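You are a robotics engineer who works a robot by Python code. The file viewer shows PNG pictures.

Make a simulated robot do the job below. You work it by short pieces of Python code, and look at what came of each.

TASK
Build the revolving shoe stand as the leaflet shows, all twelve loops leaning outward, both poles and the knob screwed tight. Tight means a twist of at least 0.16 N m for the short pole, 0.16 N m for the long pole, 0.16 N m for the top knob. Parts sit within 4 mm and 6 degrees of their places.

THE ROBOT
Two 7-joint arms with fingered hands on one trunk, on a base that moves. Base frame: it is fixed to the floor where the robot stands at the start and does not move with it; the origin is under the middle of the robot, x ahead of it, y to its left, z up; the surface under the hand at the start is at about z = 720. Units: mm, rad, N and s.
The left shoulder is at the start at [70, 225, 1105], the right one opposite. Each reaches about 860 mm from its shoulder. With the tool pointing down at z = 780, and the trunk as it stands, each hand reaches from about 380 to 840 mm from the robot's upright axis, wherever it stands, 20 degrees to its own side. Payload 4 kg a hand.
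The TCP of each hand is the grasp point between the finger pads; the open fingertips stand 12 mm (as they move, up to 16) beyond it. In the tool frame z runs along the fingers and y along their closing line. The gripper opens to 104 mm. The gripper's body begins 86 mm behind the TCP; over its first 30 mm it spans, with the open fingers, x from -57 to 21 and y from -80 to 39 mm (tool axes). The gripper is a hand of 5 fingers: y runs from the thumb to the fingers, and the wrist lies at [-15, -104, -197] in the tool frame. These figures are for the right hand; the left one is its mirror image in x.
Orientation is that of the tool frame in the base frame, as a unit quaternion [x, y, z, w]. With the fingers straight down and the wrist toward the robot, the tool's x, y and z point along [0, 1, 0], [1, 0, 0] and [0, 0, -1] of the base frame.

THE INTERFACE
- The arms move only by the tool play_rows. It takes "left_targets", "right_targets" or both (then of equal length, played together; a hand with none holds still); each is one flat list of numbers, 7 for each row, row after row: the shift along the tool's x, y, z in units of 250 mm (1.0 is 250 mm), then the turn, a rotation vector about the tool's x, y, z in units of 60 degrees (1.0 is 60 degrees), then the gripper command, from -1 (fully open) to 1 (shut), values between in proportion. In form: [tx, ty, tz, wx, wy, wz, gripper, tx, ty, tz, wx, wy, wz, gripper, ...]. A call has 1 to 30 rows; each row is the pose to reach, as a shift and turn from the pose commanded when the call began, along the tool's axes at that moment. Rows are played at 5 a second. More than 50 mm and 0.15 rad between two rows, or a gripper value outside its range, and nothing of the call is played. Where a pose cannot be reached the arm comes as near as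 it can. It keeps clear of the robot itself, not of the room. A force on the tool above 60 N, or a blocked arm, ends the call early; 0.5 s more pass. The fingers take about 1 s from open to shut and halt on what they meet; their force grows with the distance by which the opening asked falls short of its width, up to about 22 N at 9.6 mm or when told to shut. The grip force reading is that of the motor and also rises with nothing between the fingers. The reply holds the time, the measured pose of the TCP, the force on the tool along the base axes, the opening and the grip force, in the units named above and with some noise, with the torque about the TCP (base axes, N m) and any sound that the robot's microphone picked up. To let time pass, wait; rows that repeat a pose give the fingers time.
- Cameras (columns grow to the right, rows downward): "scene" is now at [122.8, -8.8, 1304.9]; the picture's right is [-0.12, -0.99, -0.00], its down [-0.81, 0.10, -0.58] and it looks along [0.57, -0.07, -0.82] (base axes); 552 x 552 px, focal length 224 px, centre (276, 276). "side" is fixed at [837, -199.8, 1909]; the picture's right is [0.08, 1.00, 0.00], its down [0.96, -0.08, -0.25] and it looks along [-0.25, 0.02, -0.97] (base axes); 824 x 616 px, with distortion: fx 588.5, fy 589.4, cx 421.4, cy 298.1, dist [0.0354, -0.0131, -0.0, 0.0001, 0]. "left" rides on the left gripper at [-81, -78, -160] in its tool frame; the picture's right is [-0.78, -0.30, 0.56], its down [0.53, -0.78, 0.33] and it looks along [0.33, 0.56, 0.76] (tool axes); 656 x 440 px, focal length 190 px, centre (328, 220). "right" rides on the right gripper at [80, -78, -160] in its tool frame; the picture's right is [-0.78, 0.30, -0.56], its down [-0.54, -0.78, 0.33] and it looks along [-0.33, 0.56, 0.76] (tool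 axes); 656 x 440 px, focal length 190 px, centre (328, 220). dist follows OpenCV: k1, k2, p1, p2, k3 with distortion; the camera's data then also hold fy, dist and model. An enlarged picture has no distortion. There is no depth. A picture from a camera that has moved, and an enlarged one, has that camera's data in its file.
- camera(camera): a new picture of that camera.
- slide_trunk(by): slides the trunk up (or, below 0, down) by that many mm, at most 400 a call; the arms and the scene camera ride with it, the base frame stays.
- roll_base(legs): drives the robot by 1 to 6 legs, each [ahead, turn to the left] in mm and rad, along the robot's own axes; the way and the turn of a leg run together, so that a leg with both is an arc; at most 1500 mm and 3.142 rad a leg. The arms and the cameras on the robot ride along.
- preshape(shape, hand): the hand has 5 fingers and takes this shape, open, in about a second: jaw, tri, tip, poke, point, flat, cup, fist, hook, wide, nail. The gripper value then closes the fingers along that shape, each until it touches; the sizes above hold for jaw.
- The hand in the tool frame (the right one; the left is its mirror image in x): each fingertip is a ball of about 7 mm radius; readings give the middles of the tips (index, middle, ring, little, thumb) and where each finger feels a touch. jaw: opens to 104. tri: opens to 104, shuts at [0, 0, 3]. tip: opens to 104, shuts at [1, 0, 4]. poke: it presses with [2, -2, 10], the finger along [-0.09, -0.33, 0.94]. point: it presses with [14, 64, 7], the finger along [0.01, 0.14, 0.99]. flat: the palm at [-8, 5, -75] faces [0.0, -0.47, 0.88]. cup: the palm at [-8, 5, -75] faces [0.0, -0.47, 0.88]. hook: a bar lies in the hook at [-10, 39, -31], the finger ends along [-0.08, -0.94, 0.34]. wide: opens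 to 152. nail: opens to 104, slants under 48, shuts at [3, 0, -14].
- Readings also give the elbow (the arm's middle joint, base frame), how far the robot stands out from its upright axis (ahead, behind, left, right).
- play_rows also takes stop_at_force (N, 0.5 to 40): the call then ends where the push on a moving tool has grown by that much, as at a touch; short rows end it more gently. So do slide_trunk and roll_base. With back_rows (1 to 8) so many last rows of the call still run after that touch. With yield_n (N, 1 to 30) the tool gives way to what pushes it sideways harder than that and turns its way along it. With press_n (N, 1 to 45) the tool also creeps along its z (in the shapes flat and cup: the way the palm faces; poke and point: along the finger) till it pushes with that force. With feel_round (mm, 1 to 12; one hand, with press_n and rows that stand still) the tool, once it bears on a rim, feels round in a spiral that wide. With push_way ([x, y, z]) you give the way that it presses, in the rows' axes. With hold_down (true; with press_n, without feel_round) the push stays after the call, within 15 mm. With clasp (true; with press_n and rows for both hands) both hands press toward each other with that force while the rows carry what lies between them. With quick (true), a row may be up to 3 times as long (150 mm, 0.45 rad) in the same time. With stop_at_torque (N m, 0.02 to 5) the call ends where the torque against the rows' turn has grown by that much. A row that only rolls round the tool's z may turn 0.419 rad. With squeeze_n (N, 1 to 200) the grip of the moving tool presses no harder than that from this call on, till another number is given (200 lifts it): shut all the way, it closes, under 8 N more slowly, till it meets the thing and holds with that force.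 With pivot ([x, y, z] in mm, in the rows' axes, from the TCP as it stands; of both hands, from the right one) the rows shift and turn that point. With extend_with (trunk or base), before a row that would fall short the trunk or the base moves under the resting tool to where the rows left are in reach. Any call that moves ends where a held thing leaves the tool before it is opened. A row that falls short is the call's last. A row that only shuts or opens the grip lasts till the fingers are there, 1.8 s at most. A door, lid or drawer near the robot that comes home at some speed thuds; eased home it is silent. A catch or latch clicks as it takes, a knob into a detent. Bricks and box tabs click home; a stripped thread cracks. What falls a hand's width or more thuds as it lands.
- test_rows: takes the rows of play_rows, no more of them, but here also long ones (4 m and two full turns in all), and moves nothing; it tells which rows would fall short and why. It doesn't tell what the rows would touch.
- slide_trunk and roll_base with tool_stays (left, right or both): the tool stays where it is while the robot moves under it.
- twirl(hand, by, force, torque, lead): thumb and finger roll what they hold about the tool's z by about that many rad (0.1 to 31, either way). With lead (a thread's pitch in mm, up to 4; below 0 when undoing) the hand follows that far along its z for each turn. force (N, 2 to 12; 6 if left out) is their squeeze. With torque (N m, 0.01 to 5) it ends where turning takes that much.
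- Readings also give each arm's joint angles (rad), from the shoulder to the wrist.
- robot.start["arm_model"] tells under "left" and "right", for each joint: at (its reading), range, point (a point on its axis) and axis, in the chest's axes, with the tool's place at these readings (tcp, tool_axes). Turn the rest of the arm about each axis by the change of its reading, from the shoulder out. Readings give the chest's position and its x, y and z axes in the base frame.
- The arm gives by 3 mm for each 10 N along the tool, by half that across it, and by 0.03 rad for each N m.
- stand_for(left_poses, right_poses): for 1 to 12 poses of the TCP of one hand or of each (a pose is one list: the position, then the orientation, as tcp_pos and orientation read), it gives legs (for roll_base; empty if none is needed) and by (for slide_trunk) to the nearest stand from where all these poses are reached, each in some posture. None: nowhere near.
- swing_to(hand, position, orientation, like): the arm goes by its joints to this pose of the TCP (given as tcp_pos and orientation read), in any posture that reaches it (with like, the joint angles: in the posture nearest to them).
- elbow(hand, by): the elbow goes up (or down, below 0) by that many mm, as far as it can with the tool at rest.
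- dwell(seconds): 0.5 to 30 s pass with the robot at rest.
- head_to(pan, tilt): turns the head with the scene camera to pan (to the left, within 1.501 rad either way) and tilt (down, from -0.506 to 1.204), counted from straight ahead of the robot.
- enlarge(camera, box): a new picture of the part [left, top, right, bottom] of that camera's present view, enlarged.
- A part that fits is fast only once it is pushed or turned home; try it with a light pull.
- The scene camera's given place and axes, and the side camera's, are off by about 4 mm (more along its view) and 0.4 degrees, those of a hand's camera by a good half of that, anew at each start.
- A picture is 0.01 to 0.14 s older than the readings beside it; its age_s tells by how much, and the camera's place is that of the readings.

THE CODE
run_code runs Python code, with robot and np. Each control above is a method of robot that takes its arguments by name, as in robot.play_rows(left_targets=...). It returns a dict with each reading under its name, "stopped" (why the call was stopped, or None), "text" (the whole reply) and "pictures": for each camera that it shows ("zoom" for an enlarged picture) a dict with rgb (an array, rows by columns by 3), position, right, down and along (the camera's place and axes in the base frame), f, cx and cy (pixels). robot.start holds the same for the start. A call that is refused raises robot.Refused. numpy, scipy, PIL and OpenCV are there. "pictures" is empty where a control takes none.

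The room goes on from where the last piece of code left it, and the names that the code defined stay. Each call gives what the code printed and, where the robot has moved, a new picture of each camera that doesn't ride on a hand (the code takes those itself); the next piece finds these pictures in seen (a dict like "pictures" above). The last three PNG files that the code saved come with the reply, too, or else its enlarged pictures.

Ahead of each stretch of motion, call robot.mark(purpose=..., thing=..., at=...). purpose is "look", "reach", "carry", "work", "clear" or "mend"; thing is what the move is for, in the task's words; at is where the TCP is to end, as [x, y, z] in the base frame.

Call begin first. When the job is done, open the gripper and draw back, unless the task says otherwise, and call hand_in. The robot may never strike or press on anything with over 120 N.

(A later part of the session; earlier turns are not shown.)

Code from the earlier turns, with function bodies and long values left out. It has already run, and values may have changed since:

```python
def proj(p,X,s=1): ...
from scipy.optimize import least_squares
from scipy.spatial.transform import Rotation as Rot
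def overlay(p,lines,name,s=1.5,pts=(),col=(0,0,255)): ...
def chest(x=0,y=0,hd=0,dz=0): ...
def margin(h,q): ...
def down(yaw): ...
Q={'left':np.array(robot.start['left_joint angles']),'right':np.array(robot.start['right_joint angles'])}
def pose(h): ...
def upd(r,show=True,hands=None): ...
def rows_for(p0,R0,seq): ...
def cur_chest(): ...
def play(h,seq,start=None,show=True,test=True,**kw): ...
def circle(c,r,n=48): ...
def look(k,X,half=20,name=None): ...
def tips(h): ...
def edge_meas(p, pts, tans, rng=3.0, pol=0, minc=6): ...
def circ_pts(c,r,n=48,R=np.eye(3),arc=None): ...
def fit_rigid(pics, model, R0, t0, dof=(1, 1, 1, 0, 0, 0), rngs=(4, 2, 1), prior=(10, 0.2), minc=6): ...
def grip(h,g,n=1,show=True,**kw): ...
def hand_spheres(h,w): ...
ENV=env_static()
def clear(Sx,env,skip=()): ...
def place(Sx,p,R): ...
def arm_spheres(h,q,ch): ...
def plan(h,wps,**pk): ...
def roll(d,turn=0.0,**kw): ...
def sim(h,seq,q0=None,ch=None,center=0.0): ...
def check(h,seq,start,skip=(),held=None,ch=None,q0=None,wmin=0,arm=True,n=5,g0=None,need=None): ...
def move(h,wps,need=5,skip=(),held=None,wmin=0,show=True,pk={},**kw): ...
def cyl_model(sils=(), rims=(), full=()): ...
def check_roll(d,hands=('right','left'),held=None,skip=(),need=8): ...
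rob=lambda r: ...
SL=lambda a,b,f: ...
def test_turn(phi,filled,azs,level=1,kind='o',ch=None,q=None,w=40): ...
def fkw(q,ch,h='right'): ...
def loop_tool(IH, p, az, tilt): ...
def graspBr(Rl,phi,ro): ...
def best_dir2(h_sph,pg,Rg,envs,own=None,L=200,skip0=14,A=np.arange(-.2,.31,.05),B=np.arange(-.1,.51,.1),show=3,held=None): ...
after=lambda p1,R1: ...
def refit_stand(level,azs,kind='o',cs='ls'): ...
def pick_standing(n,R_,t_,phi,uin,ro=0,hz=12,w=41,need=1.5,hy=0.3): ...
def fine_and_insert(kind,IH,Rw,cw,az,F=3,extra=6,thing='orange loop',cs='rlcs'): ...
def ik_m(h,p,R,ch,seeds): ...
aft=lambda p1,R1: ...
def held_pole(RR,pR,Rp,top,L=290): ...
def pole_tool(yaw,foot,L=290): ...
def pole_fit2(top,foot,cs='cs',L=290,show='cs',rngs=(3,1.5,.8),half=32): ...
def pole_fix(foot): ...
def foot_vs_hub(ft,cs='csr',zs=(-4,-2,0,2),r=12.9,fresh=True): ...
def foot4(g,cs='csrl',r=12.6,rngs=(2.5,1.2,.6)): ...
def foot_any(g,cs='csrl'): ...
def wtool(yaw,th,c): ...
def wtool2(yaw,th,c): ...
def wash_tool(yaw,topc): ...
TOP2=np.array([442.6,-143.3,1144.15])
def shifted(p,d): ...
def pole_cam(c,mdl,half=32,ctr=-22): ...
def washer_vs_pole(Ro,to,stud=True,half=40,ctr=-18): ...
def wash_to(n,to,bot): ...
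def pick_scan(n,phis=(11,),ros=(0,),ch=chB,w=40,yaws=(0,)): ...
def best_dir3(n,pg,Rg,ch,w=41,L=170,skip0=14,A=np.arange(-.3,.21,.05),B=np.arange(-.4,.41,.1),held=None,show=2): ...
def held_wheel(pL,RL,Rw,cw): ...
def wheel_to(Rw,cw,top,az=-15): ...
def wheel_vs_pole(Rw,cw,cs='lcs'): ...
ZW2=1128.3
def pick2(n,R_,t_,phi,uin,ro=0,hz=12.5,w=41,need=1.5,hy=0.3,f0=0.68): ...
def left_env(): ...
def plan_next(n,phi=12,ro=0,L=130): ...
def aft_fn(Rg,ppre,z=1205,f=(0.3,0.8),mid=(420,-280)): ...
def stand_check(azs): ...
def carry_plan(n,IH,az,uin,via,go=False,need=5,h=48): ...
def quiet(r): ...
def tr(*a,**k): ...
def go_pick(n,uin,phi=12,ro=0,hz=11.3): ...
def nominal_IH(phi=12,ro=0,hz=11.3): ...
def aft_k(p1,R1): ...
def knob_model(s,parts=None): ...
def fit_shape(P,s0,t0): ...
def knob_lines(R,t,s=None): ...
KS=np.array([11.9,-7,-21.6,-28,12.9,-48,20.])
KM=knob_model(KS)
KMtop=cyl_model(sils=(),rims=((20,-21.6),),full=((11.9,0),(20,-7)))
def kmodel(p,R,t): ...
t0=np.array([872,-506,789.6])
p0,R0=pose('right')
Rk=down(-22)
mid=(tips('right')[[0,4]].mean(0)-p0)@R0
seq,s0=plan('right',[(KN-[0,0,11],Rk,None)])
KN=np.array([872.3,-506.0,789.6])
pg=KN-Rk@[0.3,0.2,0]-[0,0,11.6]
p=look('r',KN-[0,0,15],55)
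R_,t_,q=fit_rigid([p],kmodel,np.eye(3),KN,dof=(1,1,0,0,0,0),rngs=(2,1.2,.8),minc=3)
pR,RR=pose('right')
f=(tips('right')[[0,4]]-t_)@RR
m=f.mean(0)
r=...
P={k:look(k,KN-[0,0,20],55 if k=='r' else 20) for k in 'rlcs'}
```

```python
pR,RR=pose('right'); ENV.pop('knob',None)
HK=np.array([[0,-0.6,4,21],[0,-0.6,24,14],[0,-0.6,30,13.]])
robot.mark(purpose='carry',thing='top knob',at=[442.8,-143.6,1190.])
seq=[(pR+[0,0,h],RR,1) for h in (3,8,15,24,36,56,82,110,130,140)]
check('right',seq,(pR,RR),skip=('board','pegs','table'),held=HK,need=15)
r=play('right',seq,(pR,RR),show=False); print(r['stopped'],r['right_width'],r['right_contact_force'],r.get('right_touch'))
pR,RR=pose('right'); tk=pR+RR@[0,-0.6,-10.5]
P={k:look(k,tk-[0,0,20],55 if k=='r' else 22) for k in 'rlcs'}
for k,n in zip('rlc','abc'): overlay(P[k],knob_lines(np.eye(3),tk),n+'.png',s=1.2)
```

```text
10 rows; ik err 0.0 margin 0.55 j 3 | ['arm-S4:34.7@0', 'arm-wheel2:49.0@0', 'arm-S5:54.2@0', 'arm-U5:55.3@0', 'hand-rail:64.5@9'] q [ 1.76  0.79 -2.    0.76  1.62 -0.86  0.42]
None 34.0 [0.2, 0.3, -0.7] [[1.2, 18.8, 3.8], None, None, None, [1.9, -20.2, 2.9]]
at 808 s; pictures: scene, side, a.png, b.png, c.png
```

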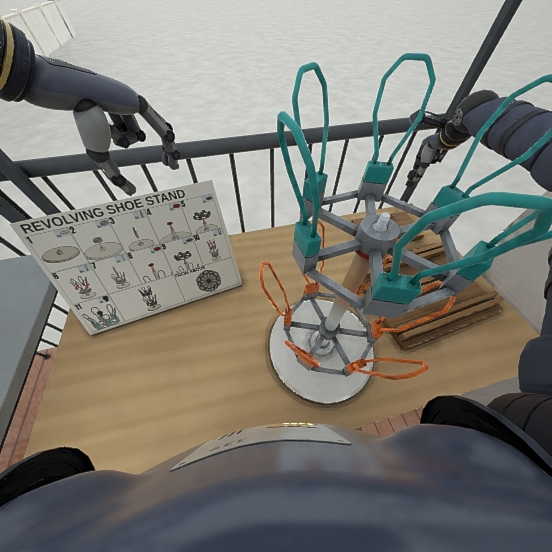

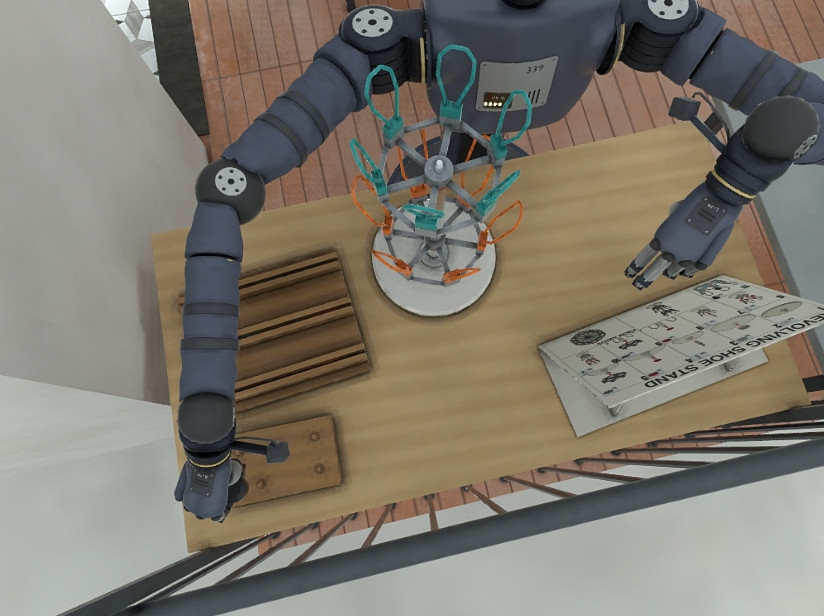

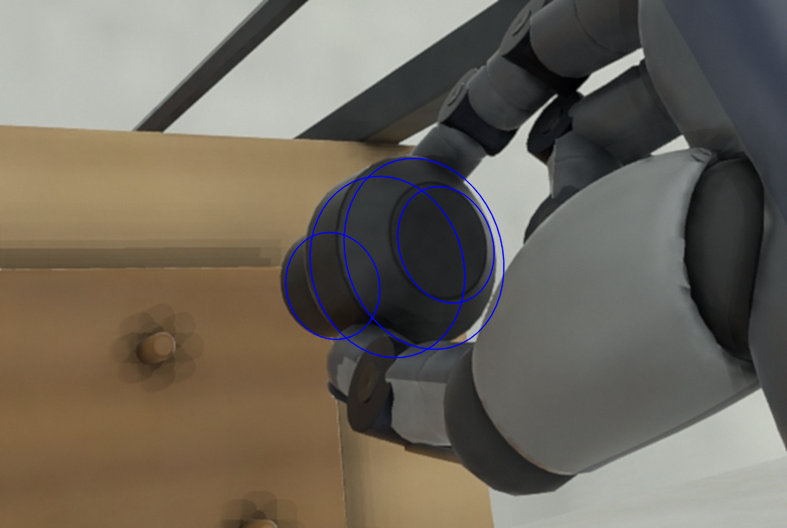

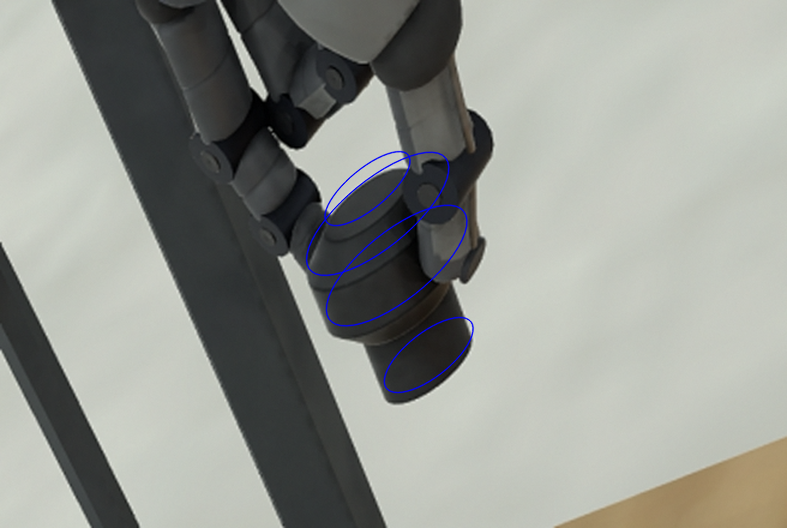

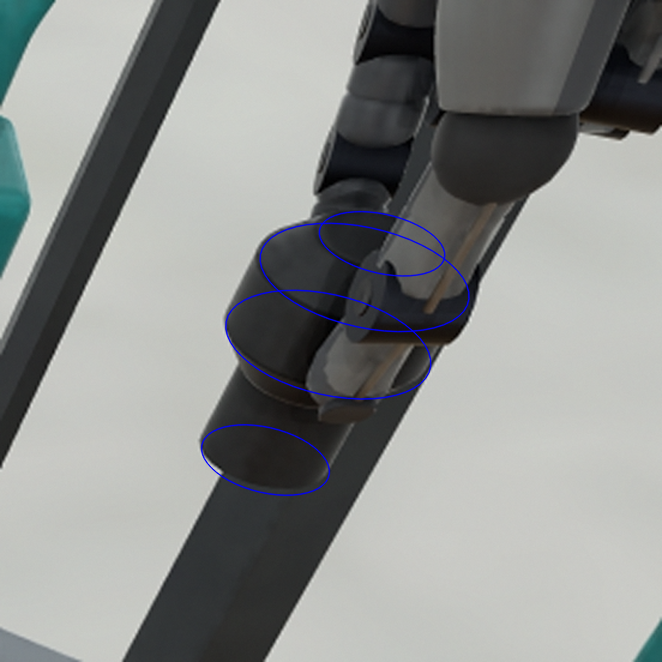

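```python
q0=np.array([1.97,1.0,-1.6,2.0,2.3,-1.2,-0.2]); pt=np.array([442.9,-143.8,1165.])
for bx in (-25,30,-70):
  for dz in (60,115,180):
    ch=chest(bx,0,0,dz); yaws=list(range(75,-41,-5)); 
    qs,es=sim('right',[(pt,down(75),0)]*4+[(pt,down(y),0) for y in yaws],q0,ch); qs=qs[4:]; es=es[4:]
    qs2,es2=sim('right',[(pt,down(y),0) for y in range(75,136,5)],qs[0],ch)
    A=list(zip(list(range(135,74,-5)),qs2[::-1],es2[::-1]))+list(zip(yaws[1:],qs[1:],es[1:]))
    out=[]
    for y,q,e in A[::4]:
        c=clear(np.r_[arm_spheres('right',q,ch),place(hand_spheres('right',48),pt,down(y))],ENV,('wheel2','pole2','washer2'))[0]
        out.append(f"{y}:e{e:.0f} m{margin('right',q).min():.2f}j{margin('right',q).argmin()+1} c{c[0]:.0f}")
    print(bx,dz,' | '.join(out))
```

```text
-25 60 135:e0 m0.16j6 c33 | 115:e0 m0.38j6 c43 | 95:e0 m0.55j5 c42 | 75:e0 m0.69j5 c45 | 55:e0 m0.60j4 c43 | 35:e0 m0.50j4 c42 | 15:e0 m0.45j4 c45 | -5:e0 m0.44j4 c43 | -25:e0 m0.42j6 c42
-25 115 135:e0 m0.26j6 c44 | 115:e0 m0.48j6 c43 | 95:e0 m0.60j5 c42 | 75:e0 m0.64j4 c45 | 55:e0 m0.51j4 c43 | 35:e0 m0.40j4 c42 | 15:e0 m0.35j4 c45 | -5:e0 m0.34j4 c43 | -25:e0 m0.39j4 c42
-25 180 135:e0 m0.37j6 c44 | 115:e0 m0.57j5 c43 | 95:e0 m0.67j5 c42 | 75:e0 m0.57j4 c45 | 55:e0 m0.43j4 c43 | 35:e0 m0.33j4 c42 | 15:e0 m0.27j4 c45 | -5:e0 m0.26j4 c43 | -25:e0 m0.31j4 c42
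30 60 135:e0 m0.25j6 c36 | 115:e0 m0.42j5 c43 | 95:e0 m0.52j5 c42 | 75:e0 m0.54j4 c45 | 55:e0 m0.42j4 c43 | 35:e0 m0.33j4 c42 | 15:e0 m0.28j4 c45 | -5:e0 m0.28j4 c43 | -25:e0 m0.33j4 c42
30 115 135:e0 m0.35j6 c44 | 115:e0 m0.49j5 c43 | 95:e0 m0.57j4 c42 | 75:e0 m0.44j4 c45 | 55:e0 m0.32j4 c43 | 35:e0 m0.23j4 c42 | 15:e0 m0.17j4 c45 | -5:e0 m0.17j4 c43 | -25:e0 m0.23j4 c42
30 180 135:e0 m0.46j6 c44 | 115:e0 m0.57j5 c43 | 95:e0 m0.50j4 c42 | 75:e0 m0.36j4 c45 | 55:e0 m0.24j4 c43 | 35:e0 m0.14j4 c42 | 15:e0 m0.08j4 c45 | -5:e0 m0.08j4 c43 | -25:e0 m0.14j4 c42
-70 60 135:e0 m0.08j6 c34 | 115:e0 m0.31j6 c43 | 95:e0 m0.53j6 c42 | 75:e0 m0.69j5 c45 | 55:e0 m0.77j4 c43 | 35:e0 m0.66j4 c42 | 15:e0 m0.59j4 c45 | -5:e0 m0.59j4 c43 | -25:e0 m0.48j6 c42
-70 115 135:e0 m0.18j6 c44 | 115:e0 m0.41j6 c43 | 95:e0 m0.61j5 c42 | 75:e0 m0.75j5 c45 | 55:e0 m0.68j4 c43 | 35:e0 m0.56j4 c42 | 15:e0 m0.50j4 c45 | -5:e0 m0.49j4 c43 | -25:e0 m0.49j6 c42
-70 180 135:e0 m0.29j6 c44 | 115:e0 m0.52j6 c43 | 95:e0 m0.66j5 c42 | 75:e0 m0.75j4 c45 | 55:e0 m0.61j4 c43 | 35:e0 m0.49j4 c42 | 15:e0 m0.43j4 c45 | -5:e0 m0.42j4 c43 | -25:e0 m0.47j4 c42
at 808 s; pictures: none, as the robot has not moved
```

```python
check_roll(-168,held=HK,need=25)
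r=roll(-168); dz=1220-r['chest position'][2]; print(dz)
r=upd(robot.slide_trunk(by=float(round(dz))),False); print(r['stopped'],r['chest position'],r['right_tcp_pos'],r['right_width'],r.get('right_touch'))
left_env()
p0,R0=pose('right'); Rp=down(75)
wps=[(np.array([640,-440,1230.]),SL(R0,Rp,0.25),None),(np.array([530,-280,1345.]),SL(R0,Rp,0.7),None),(np.array([450,-155,1320.]),Rp,None),(np.array([442.9,-143.8,1250.]),Rp,None),(np.array([442.9,-143.8,1200.]),Rp,None)]
seq,s0=plan('right',wps,ease=(3,3),blend=40,rstep=0.14); check('right',seq,s0,held=HK,n=8)
```

```text
roll check [('right', (57.0, 'wheel2', np.float64(0.0))), ('left', (141.3, 'U1', np.float64(1.0)))]
rolled None [-26.2, 2.6, 0.005] [-24.0, -0.0, 1098.6]
121.40000000000009
None [-23.9, 0.2, 1217.4] [702.8, -507.0, 1039.0] 33.9 [[1.2, 19.1, 3.5], None, None, None, [0.7, -19.7, 3.0]]
21 rows; ik err 0.0 margin 0.48 j 6 | ['held-pole2:12.8@20', 'held-wheel2:29.5@20', 'hand-pole2:44.4@20', 'held-U4:52.7@13', 'held-washer2:54.8@20', 'hand-U3:59.7@20', 'hand-wheel2:61.0@20', 'hand-U2:63.7@20'] q [ 2.05  0.94 -1.62  1.82  2.17 -1.22 -0.39]
at 813 s; pictures: scene, side
```

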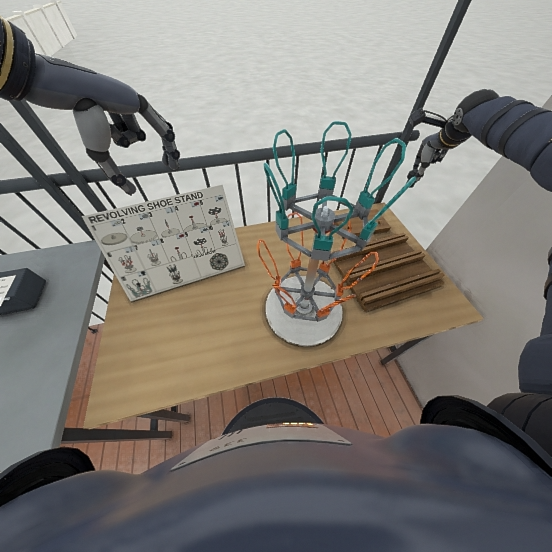

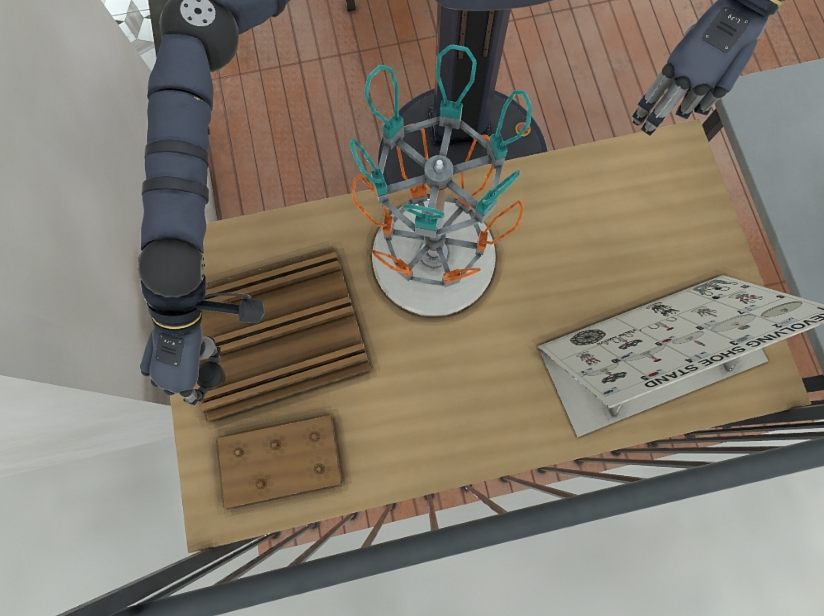

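```python
pe=np.array([442.8,-143.6,1196.])-Rp@[0.8,-0.4,0]
wps[-2]=(np.r_[pe[:2],1250.],Rp,None); wps[-1]=(pe,Rp,None)
r=move('right',wps,need=6,held=HK,show=False,pk=dict(ease=(3,3),blend=40,rstep=0.14))
print(r['stopped'],r['right_tcp_pos'],r['right_width'],r.get('right_touch'),r['right_contact_force'])
pR,RR=pose('right'); tk=pR+RR@[0.8,-0.4,-10.5]
P={k:look(k,tk-[0,0,40],60 if k=='r' else 32) for k in 'rlcs'}
studL=circle(TOP2,4)+circle(TOP2-[0,0,16],5)+circle([*TOP2[:2],ZW2],20)
for k,n in zip('rlc','abc'): overlay(P[k],knob_lines(np.eye(3),tk)+studL,n+'.png',s=1.4)
```

```text
21 rows; ik err 0.0 margin 0.48 j 6 | ['held-pole2:8.8@20', 'held-wheel2:25.5@20', 'hand-pole2:40.4@20', 'held-washer2:50.8@20', 'held-U4:52.8@13'] q [ 2.04  0.94 -1.62  1.83  2.17 -1.21 -0.39]
None [441.6, -143.8, 1196.4] 33.3 [[1.0, 19.2, 3.4], None, None, None, [0.8, -19.8, 3.0]] [-0.3, 0.0, -1.1]
at 817 s; pictures: scene, side, a.png, b.png, c.png
```

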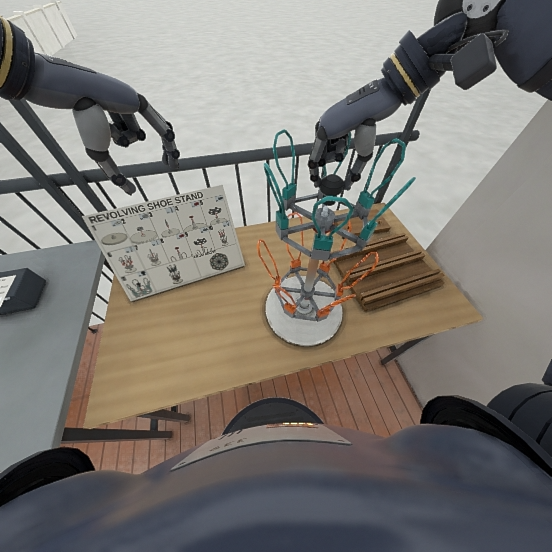

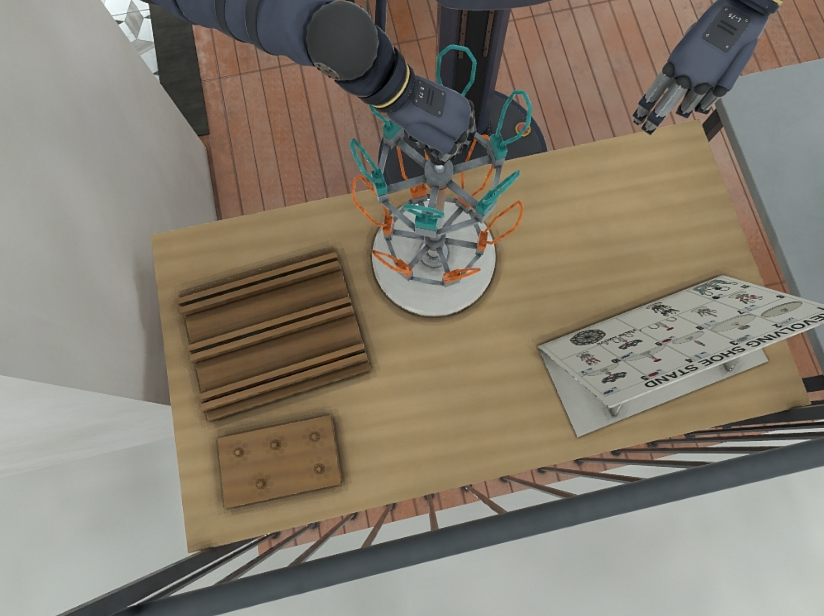

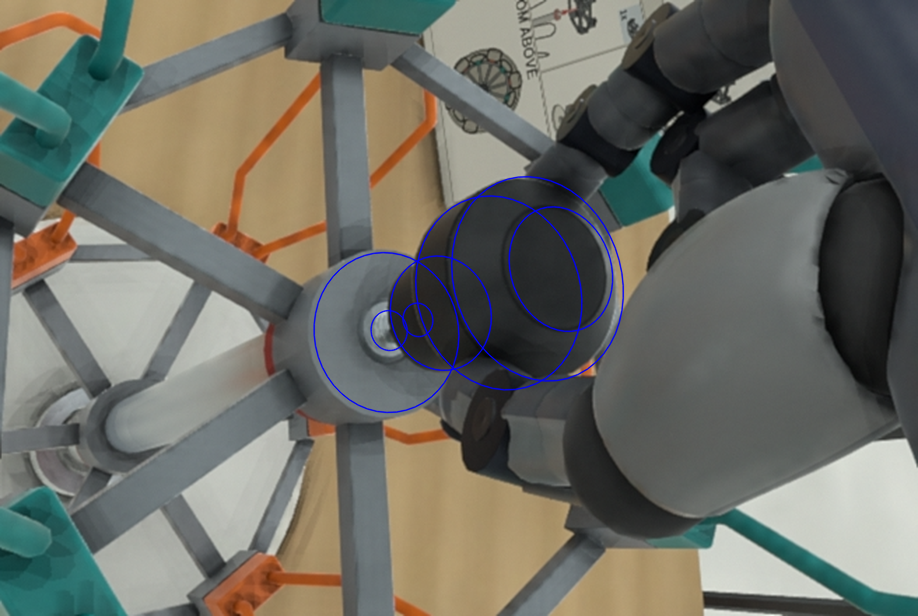

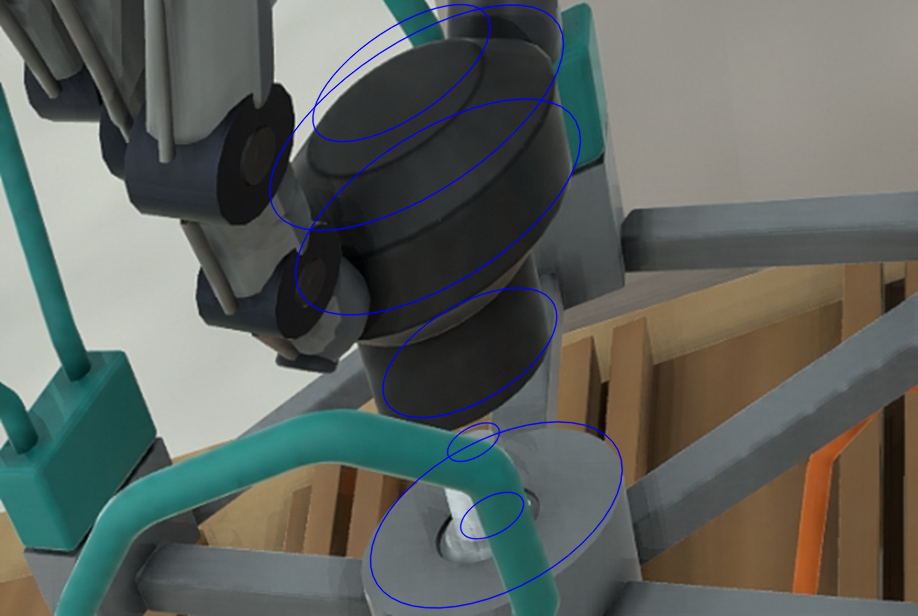

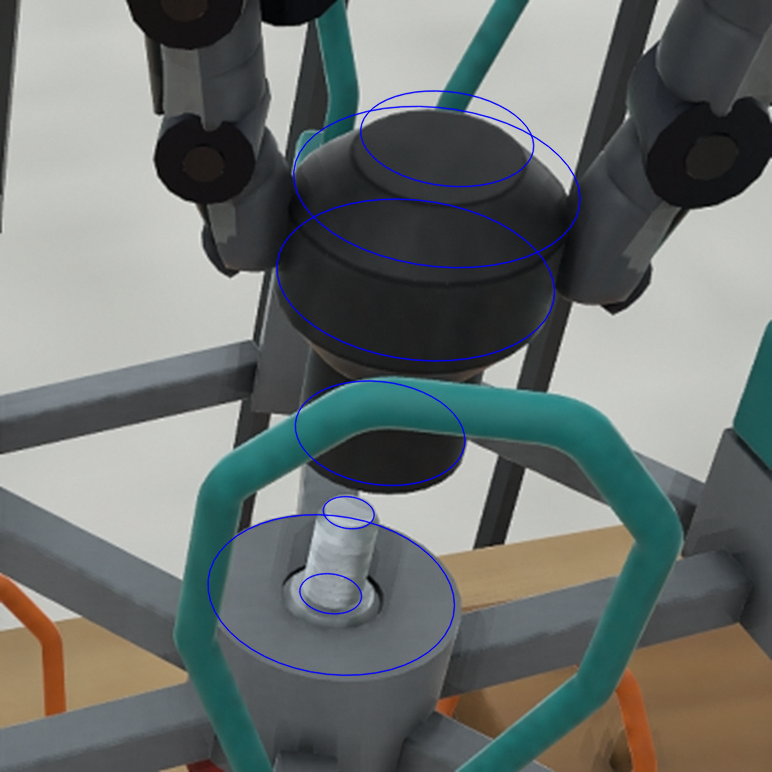

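```python
HUB=np.array([442.9,-143.8,1128.3])
def maskteal(p):
    im=p['rgb'].astype(float); m=(im[...,1]-im[...,0]>25)&(im[...,2]-im[...,0]>18)
    from scipy.ndimage import binary_dilation
    return binary_dilation(m,iterations=6)
def masked(model):
    def m(p,R,t):
        if '_m' not in p: p['_m']=maskteal(p)
        L,T=model(p,R,t); uv=proj(p,L@R.T+t); H,W=p['_m'].shape
        ok=(uv[:,0]>2)&(uv[:,0]<W-3)&(uv[:,1]>2)&(uv[:,1]<H-3); i=np.clip(uv.astype(int),0,[W-1,H-1]); ok&=~p['_m'][i[:,1],i[:,0]]
        return L[ok],T[ok]
    return m
for rh in (20,20.5,21,21.5):
    hm=masked(cyl_model(sils=((rh,-2,-12),),rims=(),full=((rh,0),)))
    print(rh,[(k,*(lambda o:((o[1]-HUB).round(2).tolist(),o[2]['inl'],o[2]['med']))(fit_rigid([P[k]],hm,np.eye(3),HUB,rngs=(2.5,1.2,.6),prior=(.7,.1),minc=3))) for k in 'rlc'])
```

```text
20 [('r', [-5.71, -2.65, 11.58], 0.94, 0.07), ('l', [-0.91, 2.16, -0.22], 0.94, 0.09), ('c', [-2.01, -0.3, -0.01], 0.81, 0.15)]
20.5 [('r', [-3.36, -1.28, 6.19], 0.94, 0.08), ('l', [-1.84, 6.15, 3.16], 0.96, 0.04), ('c', [-1.97, 0.32, 0.62], 0.96, 0.08)]
21 [('r', [-0.88, 0.13, 0.44], 0.88, 0.08), ('l', [0.99, 0.23, -2.37], 0.96, 0.07), ('c', [0.04, -0.04, -0.93], 0.96, 0.09)]
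21.5 [('r', [1.11, 1.27, -3.84], 0.97, 0.07), ('l', [4.22, -6.58, -8.65], 1.0, 0.07), ('c', [9.22, -3.73, -8.74], 1.0, 0.05)]
at 817 s; pictures: none, as the robot has not moved
```

```python
hm=masked(cyl_model(sils=((21,-2,-12),),rims=(),full=((21,0),)))
def hub_cams(P,verbose=True):
    out={}
    for k,p in P.items():
        u=HUB-p['position']; u/=np.linalg.norm(u); t=HUB
        for rg in ((2.5,1.2,.6),(.6,)):
            _,t_,q=fit_rigid([p],hm,np.eye(3),t,rngs=rg,prior=(.5,.1),minc=3); d=t_-HUB; d-=u*(d@u); t=HUB+d
        if verbose: print(k,'hub seen at',d.round(2),q)
        out[k]=shifted(p,d)
    return out
def kfit(F,R0,t0,mdl=None,rngs=(4,2,1,.6)):
    R_,t_,q=fit_rigid(list(F.values()),masked(mdl or kmodel),R0,t0,dof=(1,1,1,1,1,0),rngs=rngs,minc=2.5)
    b=t_+R_@[0,0,KS[5]]; print('top',(t_-HUB).round(2),'foot',(b-HUB).round(2),'up',R_[:,2].round(3).tolist(),q); return R_,t_
def bright(p): 
    q=dict(p); q['rgb']=(np.clip(p['rgb']/255.,0,1)**0.55*255).astype(np.uint8); return q
def kshow(F,R_,t_,cs='rlc'):
    for k,n in zip(cs,'abc'): overlay(bright(F[k]),knob_lines(R_,t_)+circle(HUB+[0,0,15.85],3.9)+circle(HUB,21),n+'.png',s=1.4)
F=hub_cams({k:P[k] for k in 'rlc'})
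Rk_,tk_=kfit(F,np.eye(3),tk-[1,0,2]); kshow(F,Rk_,tk_)
```

```text
r hub seen at [-0.61  0.27 -0.2 ] {'n': [32], 'inl': 0.94, 'med': 0.09}
l hub seen at [ 0.47  1.42 -1.31] {'n': [23], 'inl': 1.0, 'med': 0.07}
c hub seen at [-0.42  0.14 -0.56] {'n': [25], 'inl': 1.0, 'med': 0.09}
top [-1.6  -0.5  78.43] foot [-1.05 -1.75 30.45] up [-0.011, 0.026, 1.0] {'n': [68, 70, 80], 'inl': 0.81, 'med': 0.16}
at 817 s; pictures: a.png, b.png, c.png
```

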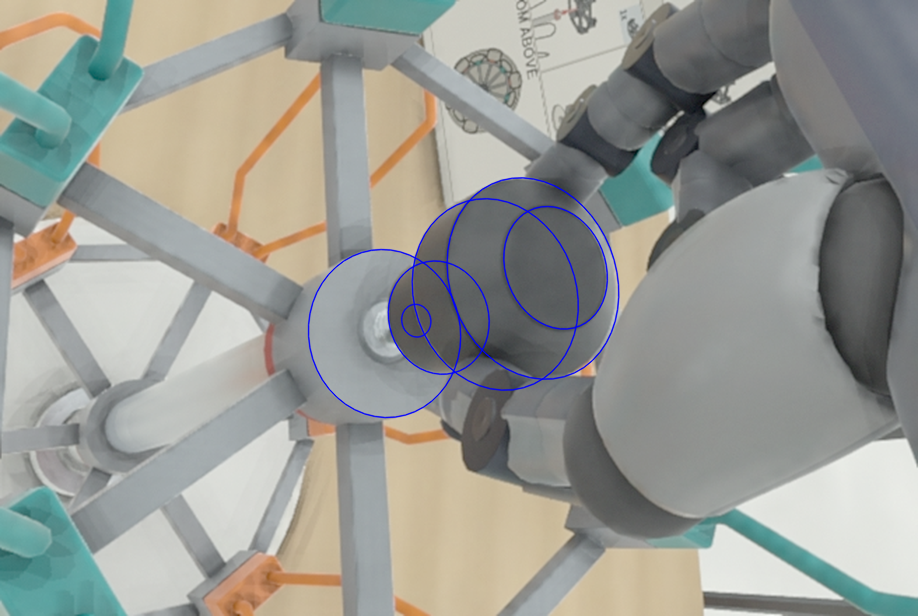

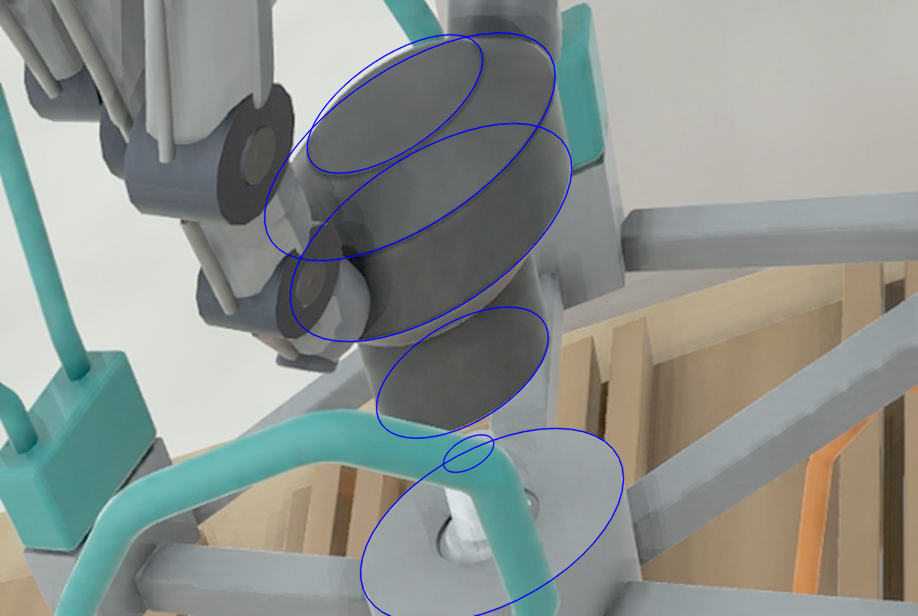

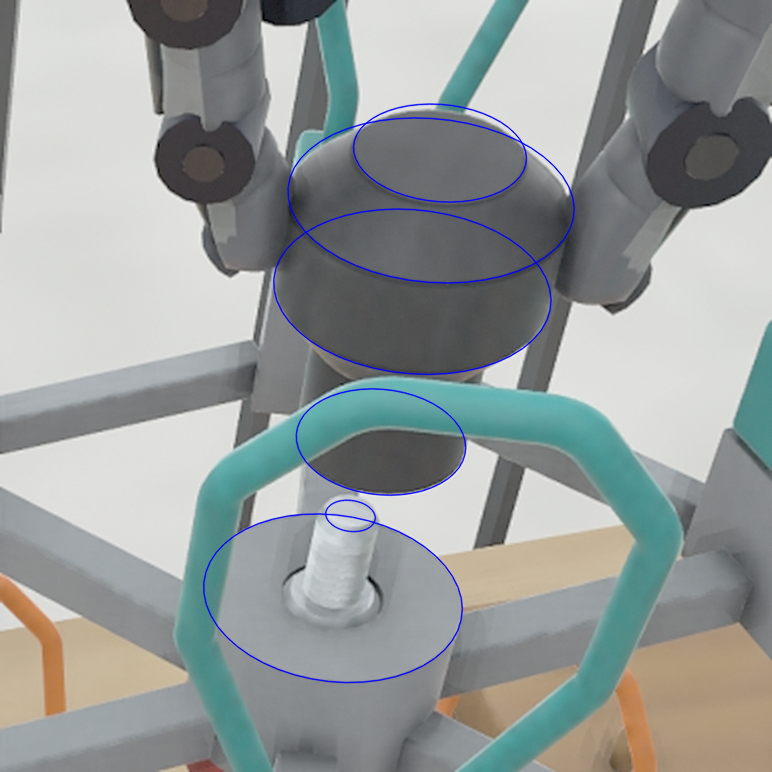

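```python
def knob_pts(s,p,R,t,n=36):
    rt,z1,z2,z3,rs,zb,rc=s; c=R.T@(p['position']-t); D=np.hypot(c[0],c[1]); a0=np.arctan2(c[1],c[0]); el=np.degrees(np.arctan2(c[2],D)); A=[];B=[]
    def arc(r,z,h,m): x,y=circ_pts(np.array([0,0,z]),r,m,arc=(a0-h,a0+h)); A.append(x);B.append(y)
    arc(rt,0,np.pi*.97,28); arc(rc,z1,1.5 if el<45 else 3.0,26); arc(rc,z2,1.3,22); arc(rs,zb,1.35 if el<45 else 1.0,20)
    if el<45:
        for r,za,zc in((rc,z1-2,z2+2),(rs,zb+16,zb+2)):
            for sg in(1,-1):
                a=a0+sg*np.arccos(r/D); zz=np.linspace(za,zc,6); A.append(np.stack([r*np.cos(a)+0*zz,r*np.sin(a)+0*zz,zz],1)); B.append(np.tile([0,0,1.],(6,1)))
    return np.concatenate(A),np.concatenate(B)
def fit_ks(F,s0,R0,t0,free=True):
    x=np.zeros(12); FB=[bright(p) for p in F.values()]
    def un(x): return s0+x[5:],Rot.from_rotvec([x[3]/50,x[4]/50,0]).as_matrix()@R0,t0+x[:3]
    for rng in (2,1,.6,.5):
        s,R,t=un(x); M=[]
        for p,pb in zip(F.values(),FB):
            if '_m' not in p: p['_m']=maskteal(p)
            L,T=knob_pts(s,p,R,t); m=edge_meas(pb,L@R.T+t,T@R.T,rng,minc=2.5); m=[a for a in m if not p['_m'][int(a[1][1]),int(a[1][0])]]
            M.append((p,[a[0] for a in m],np.array([a[1] for a in m]),np.array([a[2] for a in m]),np.array([a[3] for a in m])))
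        def f(x):
            s,R,t=un(x); return np.concatenate([((proj(p,knob_pts(s,p,R,t)[0][i]@R.T+t)-uv)*nv).sum(1)/ppm/.15 for p,i,uv,nv,ppm in M]+[x[5:]/(1 if free else 1e-3)])
        o=least_squares(f,x,loss='cauchy'); x=o.x
    s,R,t=un(x); b=t+R@[0,0,s[5]]; print('shape',s.round(2),'top',(t-HUB).round(2),'foot',(b-HUB).round(2),'up',R[:,2].round(3).tolist(),[len(m[1]) for m in M],round(np.median(np.abs(o.fun))*.15,2)); return s,R,t
KS,Rk_,tk_=fit_ks(F,KS,Rk_,tk_-[0,0,.5])
sm=masked(cyl_model(sils=((4.9,-3,-12),),full=((3.9,0),)))
_,ts_,q=fit_rigid([F['c'],F['l']],sm,np.eye(3),HUB+[0,0,16.3],rngs=(1.5,.8,.5),prior=(1,.1),minc=3); print('stud',ts_-HUB,q)
nm=masked(cyl_model(full=((7.9,0),)))
_,tn_,q=fit_rigid([F['c'],F['l'],F['r']],nm,np.eye(3),HUB,rngs=(1.0,.6,.4),prior=(1,.1),minc=3); print('bore',tn_-HUB,q)
kshow(F,Rk_,tk_)
```

```text
shape [ 12.06  -7.02 -21.62 -28.    12.76 -47.43  19.67] top [-1.57 -0.58 78.15] foot [-1.62 -1.51 30.73] up [0.001, 0.02, 1.0] [87, 81, 96] 0.09
stud [-0.54  0.37 17.17] {'n': [33, 5], 'inl': 1.0, 'med': 0.06}
bore [ 0.57 -0.45 -0.58] {'n': [19, 8, 15], 'inl': 0.95, 'med': 0.13}
at 817 s; pictures: a.png, b.png, c.png
```

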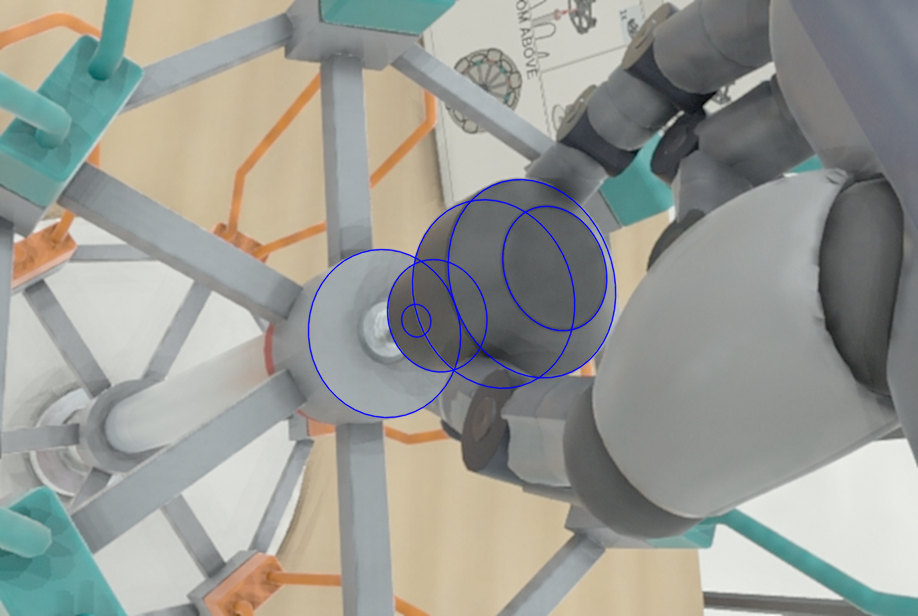

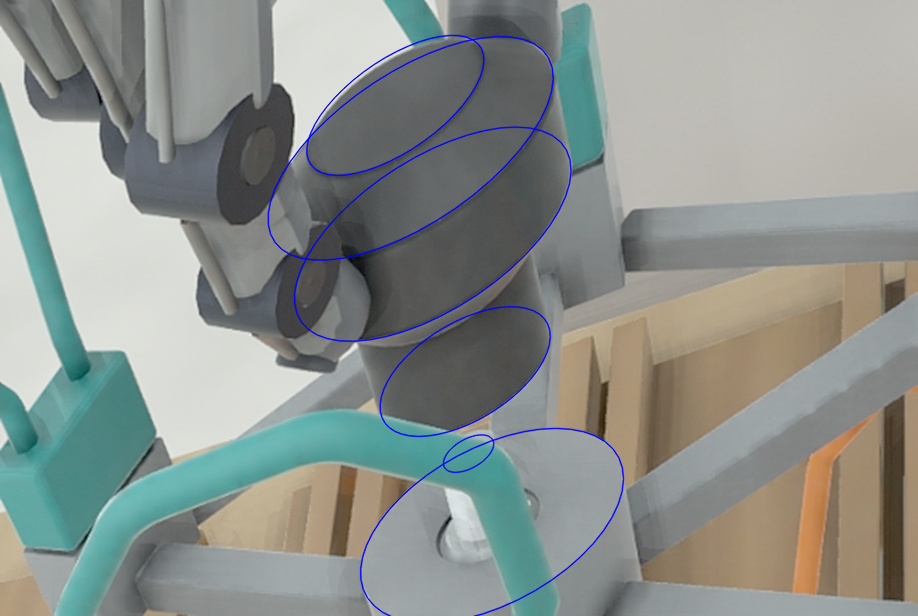

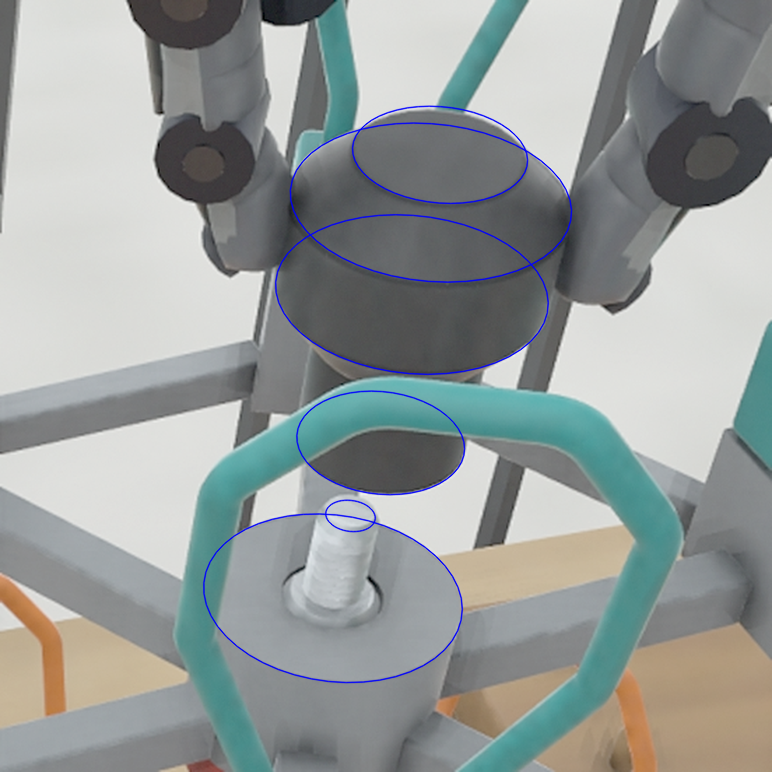

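```python
STUD=HUB+[-0.15,0.3,17.0]
def knob_target(Rk_,tk_,h):
    pR,RR=pose('right'); up=Rk_[:,2]; ax=np.cross(up,[0,0,1]); Rc=Rot.from_rotvec(ax).as_matrix(); foot=tk_+Rk_@[0,0,KS[5]]
    return STUD+[0,0,h]+Rc@(pR-foot),Rc@RR
p1,R1=knob_target(Rk_,tk_,2.5); pR,RR=pose('right'); print(p1-pR)
r=play('right',[(p1+[0,0,7],R1,1),(p1+[0,0,2.5],R1,1),(p1,R1,1)],(pR,RR),show=False); print(r['stopped'],r['right_contact_force'],r['right_tcp_pos'])
def kmeas(R0,t0,cs='rlc',show=True):
    P={k:look(k,HUB+[0,0,35],60 if k=='r' else 32) for k in cs}; F=hub_cams(P); _,R_,t_=fit_ks(F,KS,R0,t0,free=False)
    if show: kshow(F,R_,t_,cs)
    return R_,t_,F
Rk_,tk_,F=kmeas(np.eye(3),STUD+[0,0,2.5-KS[5]])
```

```text
[  1.43   1.05 -11.22]
None [-0.3, 0.3, -1.1] [444.0, -142.1, 1186.8]
r hub seen at [-1.47  0.2  -0.63] {'n': [26], 'inl': 0.96, 'med': 0.06}
l hub seen at [ 0.51  1.3  -1.17] {'n': [24], 'inl': 1.0, 'med': 0.09}
c hub seen at [-0.41  0.05 -0.51] {'n': [22], 'inl': 0.95, 'med': 0.08}
shape [ 12.06  -7.02 -21.62 -28.    12.76 -47.43  19.67] top [-0.09  0.66 67.4 ] foot [-0.07  0.87 19.97] up [-0.0, -0.004, 1.0] [89, 79, 81] 0.09
at 818 s; pictures: scene, side, a.png, b.png, c.png
```

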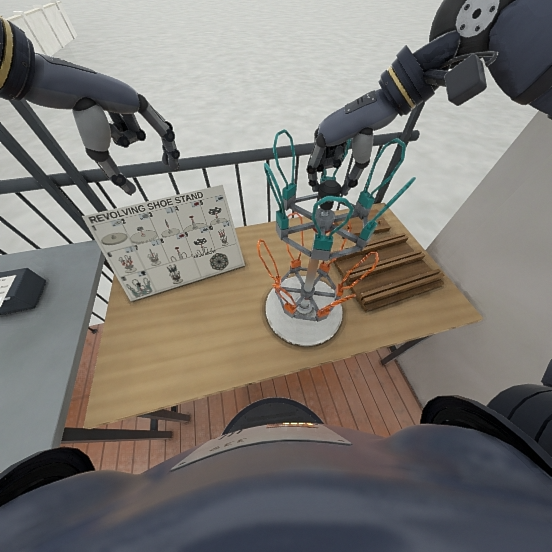

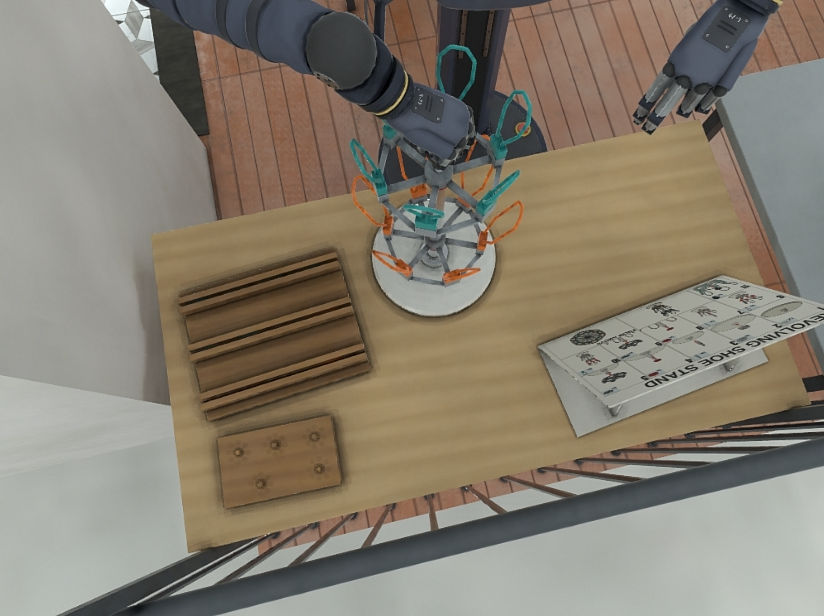

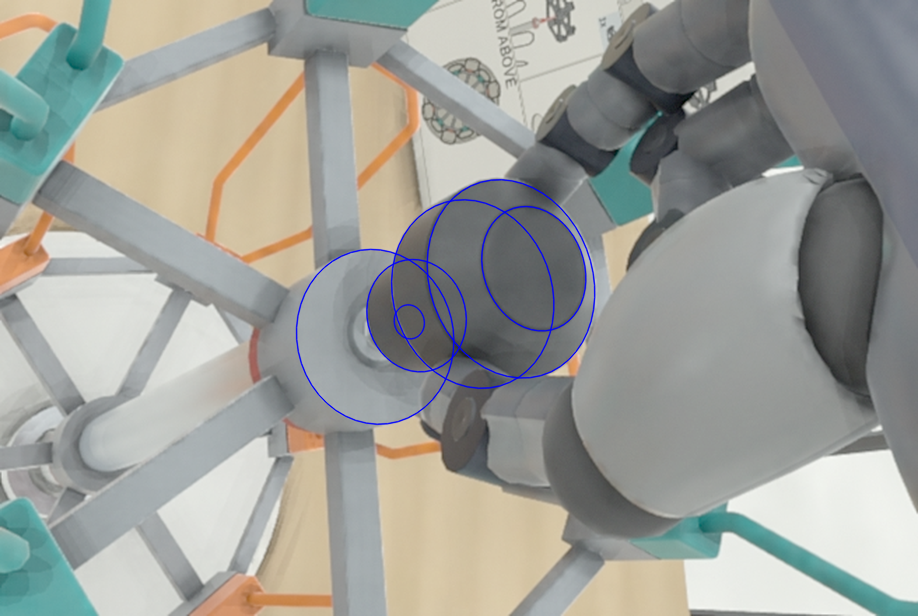

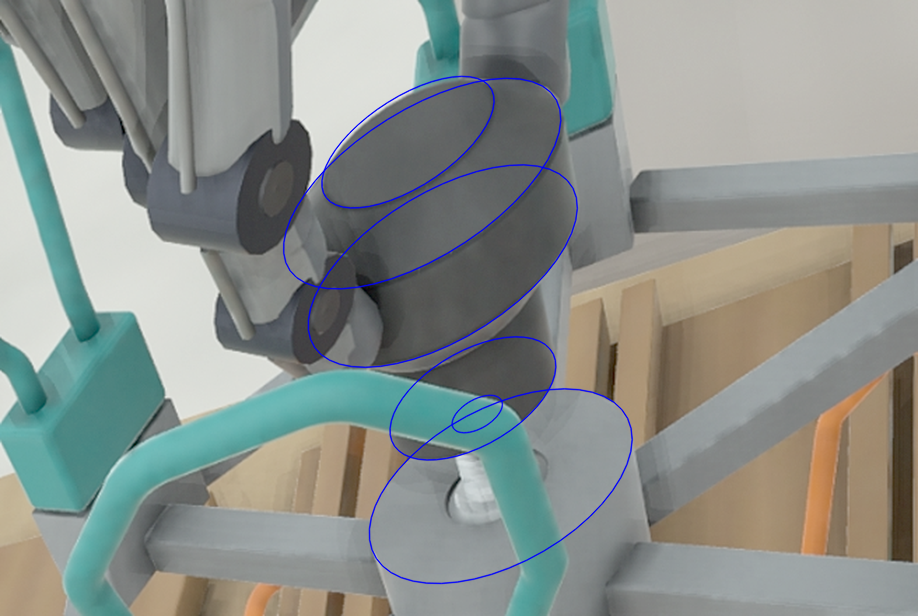

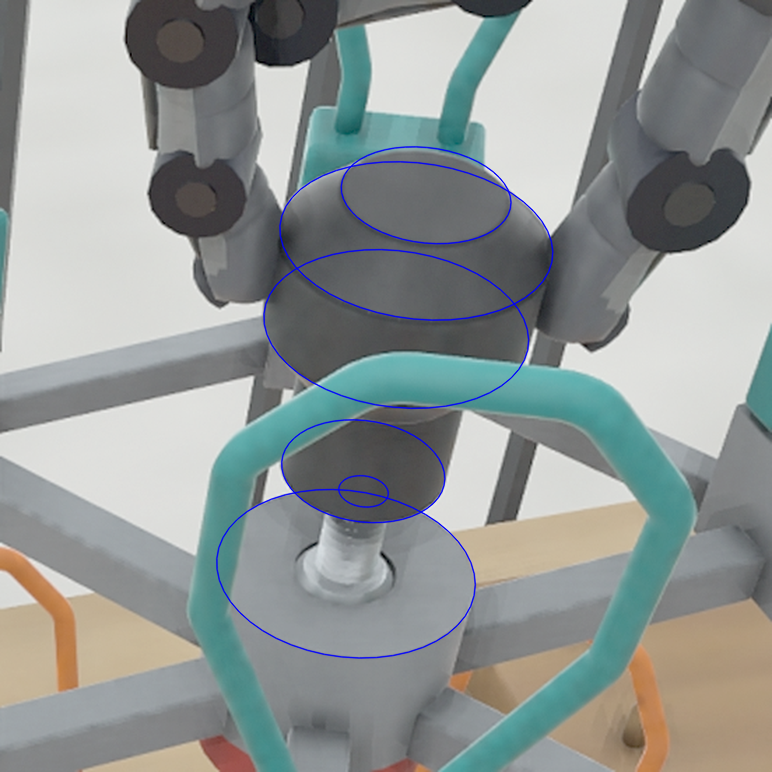

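```python
pR,RR=pose('right'); d=np.array([-0.05,-0.4,0])
seq=[(pR+d+[0,0,-h],RR,1) for h in (2,4,6,8,10,12,14,16,18)]
robot.mark(purpose='work',thing='top knob',at=(pR+d-[0,0,13]).tolist())
r=play('right',seq,(pR,RR),stop_at_force=3,show=False); print(r['stopped'],r['right_contact_force'],r['right_tcp_pos'],r['right_width'],r.get('right_touch'),[l for l in r['text'].split('\n') if 'ound' in l])
dz=pose('right')[0][2]-pR[2]; print(dz)
Rk_,tk_,F=kmeas(np.eye(3),tk_+[0,-.4,dz+.5])
```

```text
stopped in row 9 (right hand): the force on the tool changed by as much as was asked; the commanded pose now lies on the row's line, as far along as the tool got [0.2, -0.3, 1.1] [443.5, -142.9, 1173.3] 33.3 [[1.5, 18.6, 3.7], None, None, None, [1.1, -20.4, 4.1]] []
-13.399398549026728
r hub seen at [-1.21 -0.7  -0.8 ] {'n': [22], 'inl': 0.86, 'med': 0.06}
l hub seen at [ 0.34  1.24 -1.18] {'n': [23], 'inl': 1.0, 'med': 0.08}
c hub seen at [-0.58  0.06 -0.71] {'n': [16], 'inl': 0.94, 'med': 0.07}
shape [ 12.06  -7.02 -21.62 -28.    12.76 -47.43  19.67] top [-0.44  0.41 54.59] foot [-0.55  0.28  7.16] up [0.002, 0.003, 1.0] [79, 77, 77] 0.13
at 820 s; pictures: scene, side, a.png, b.png, c.png
```

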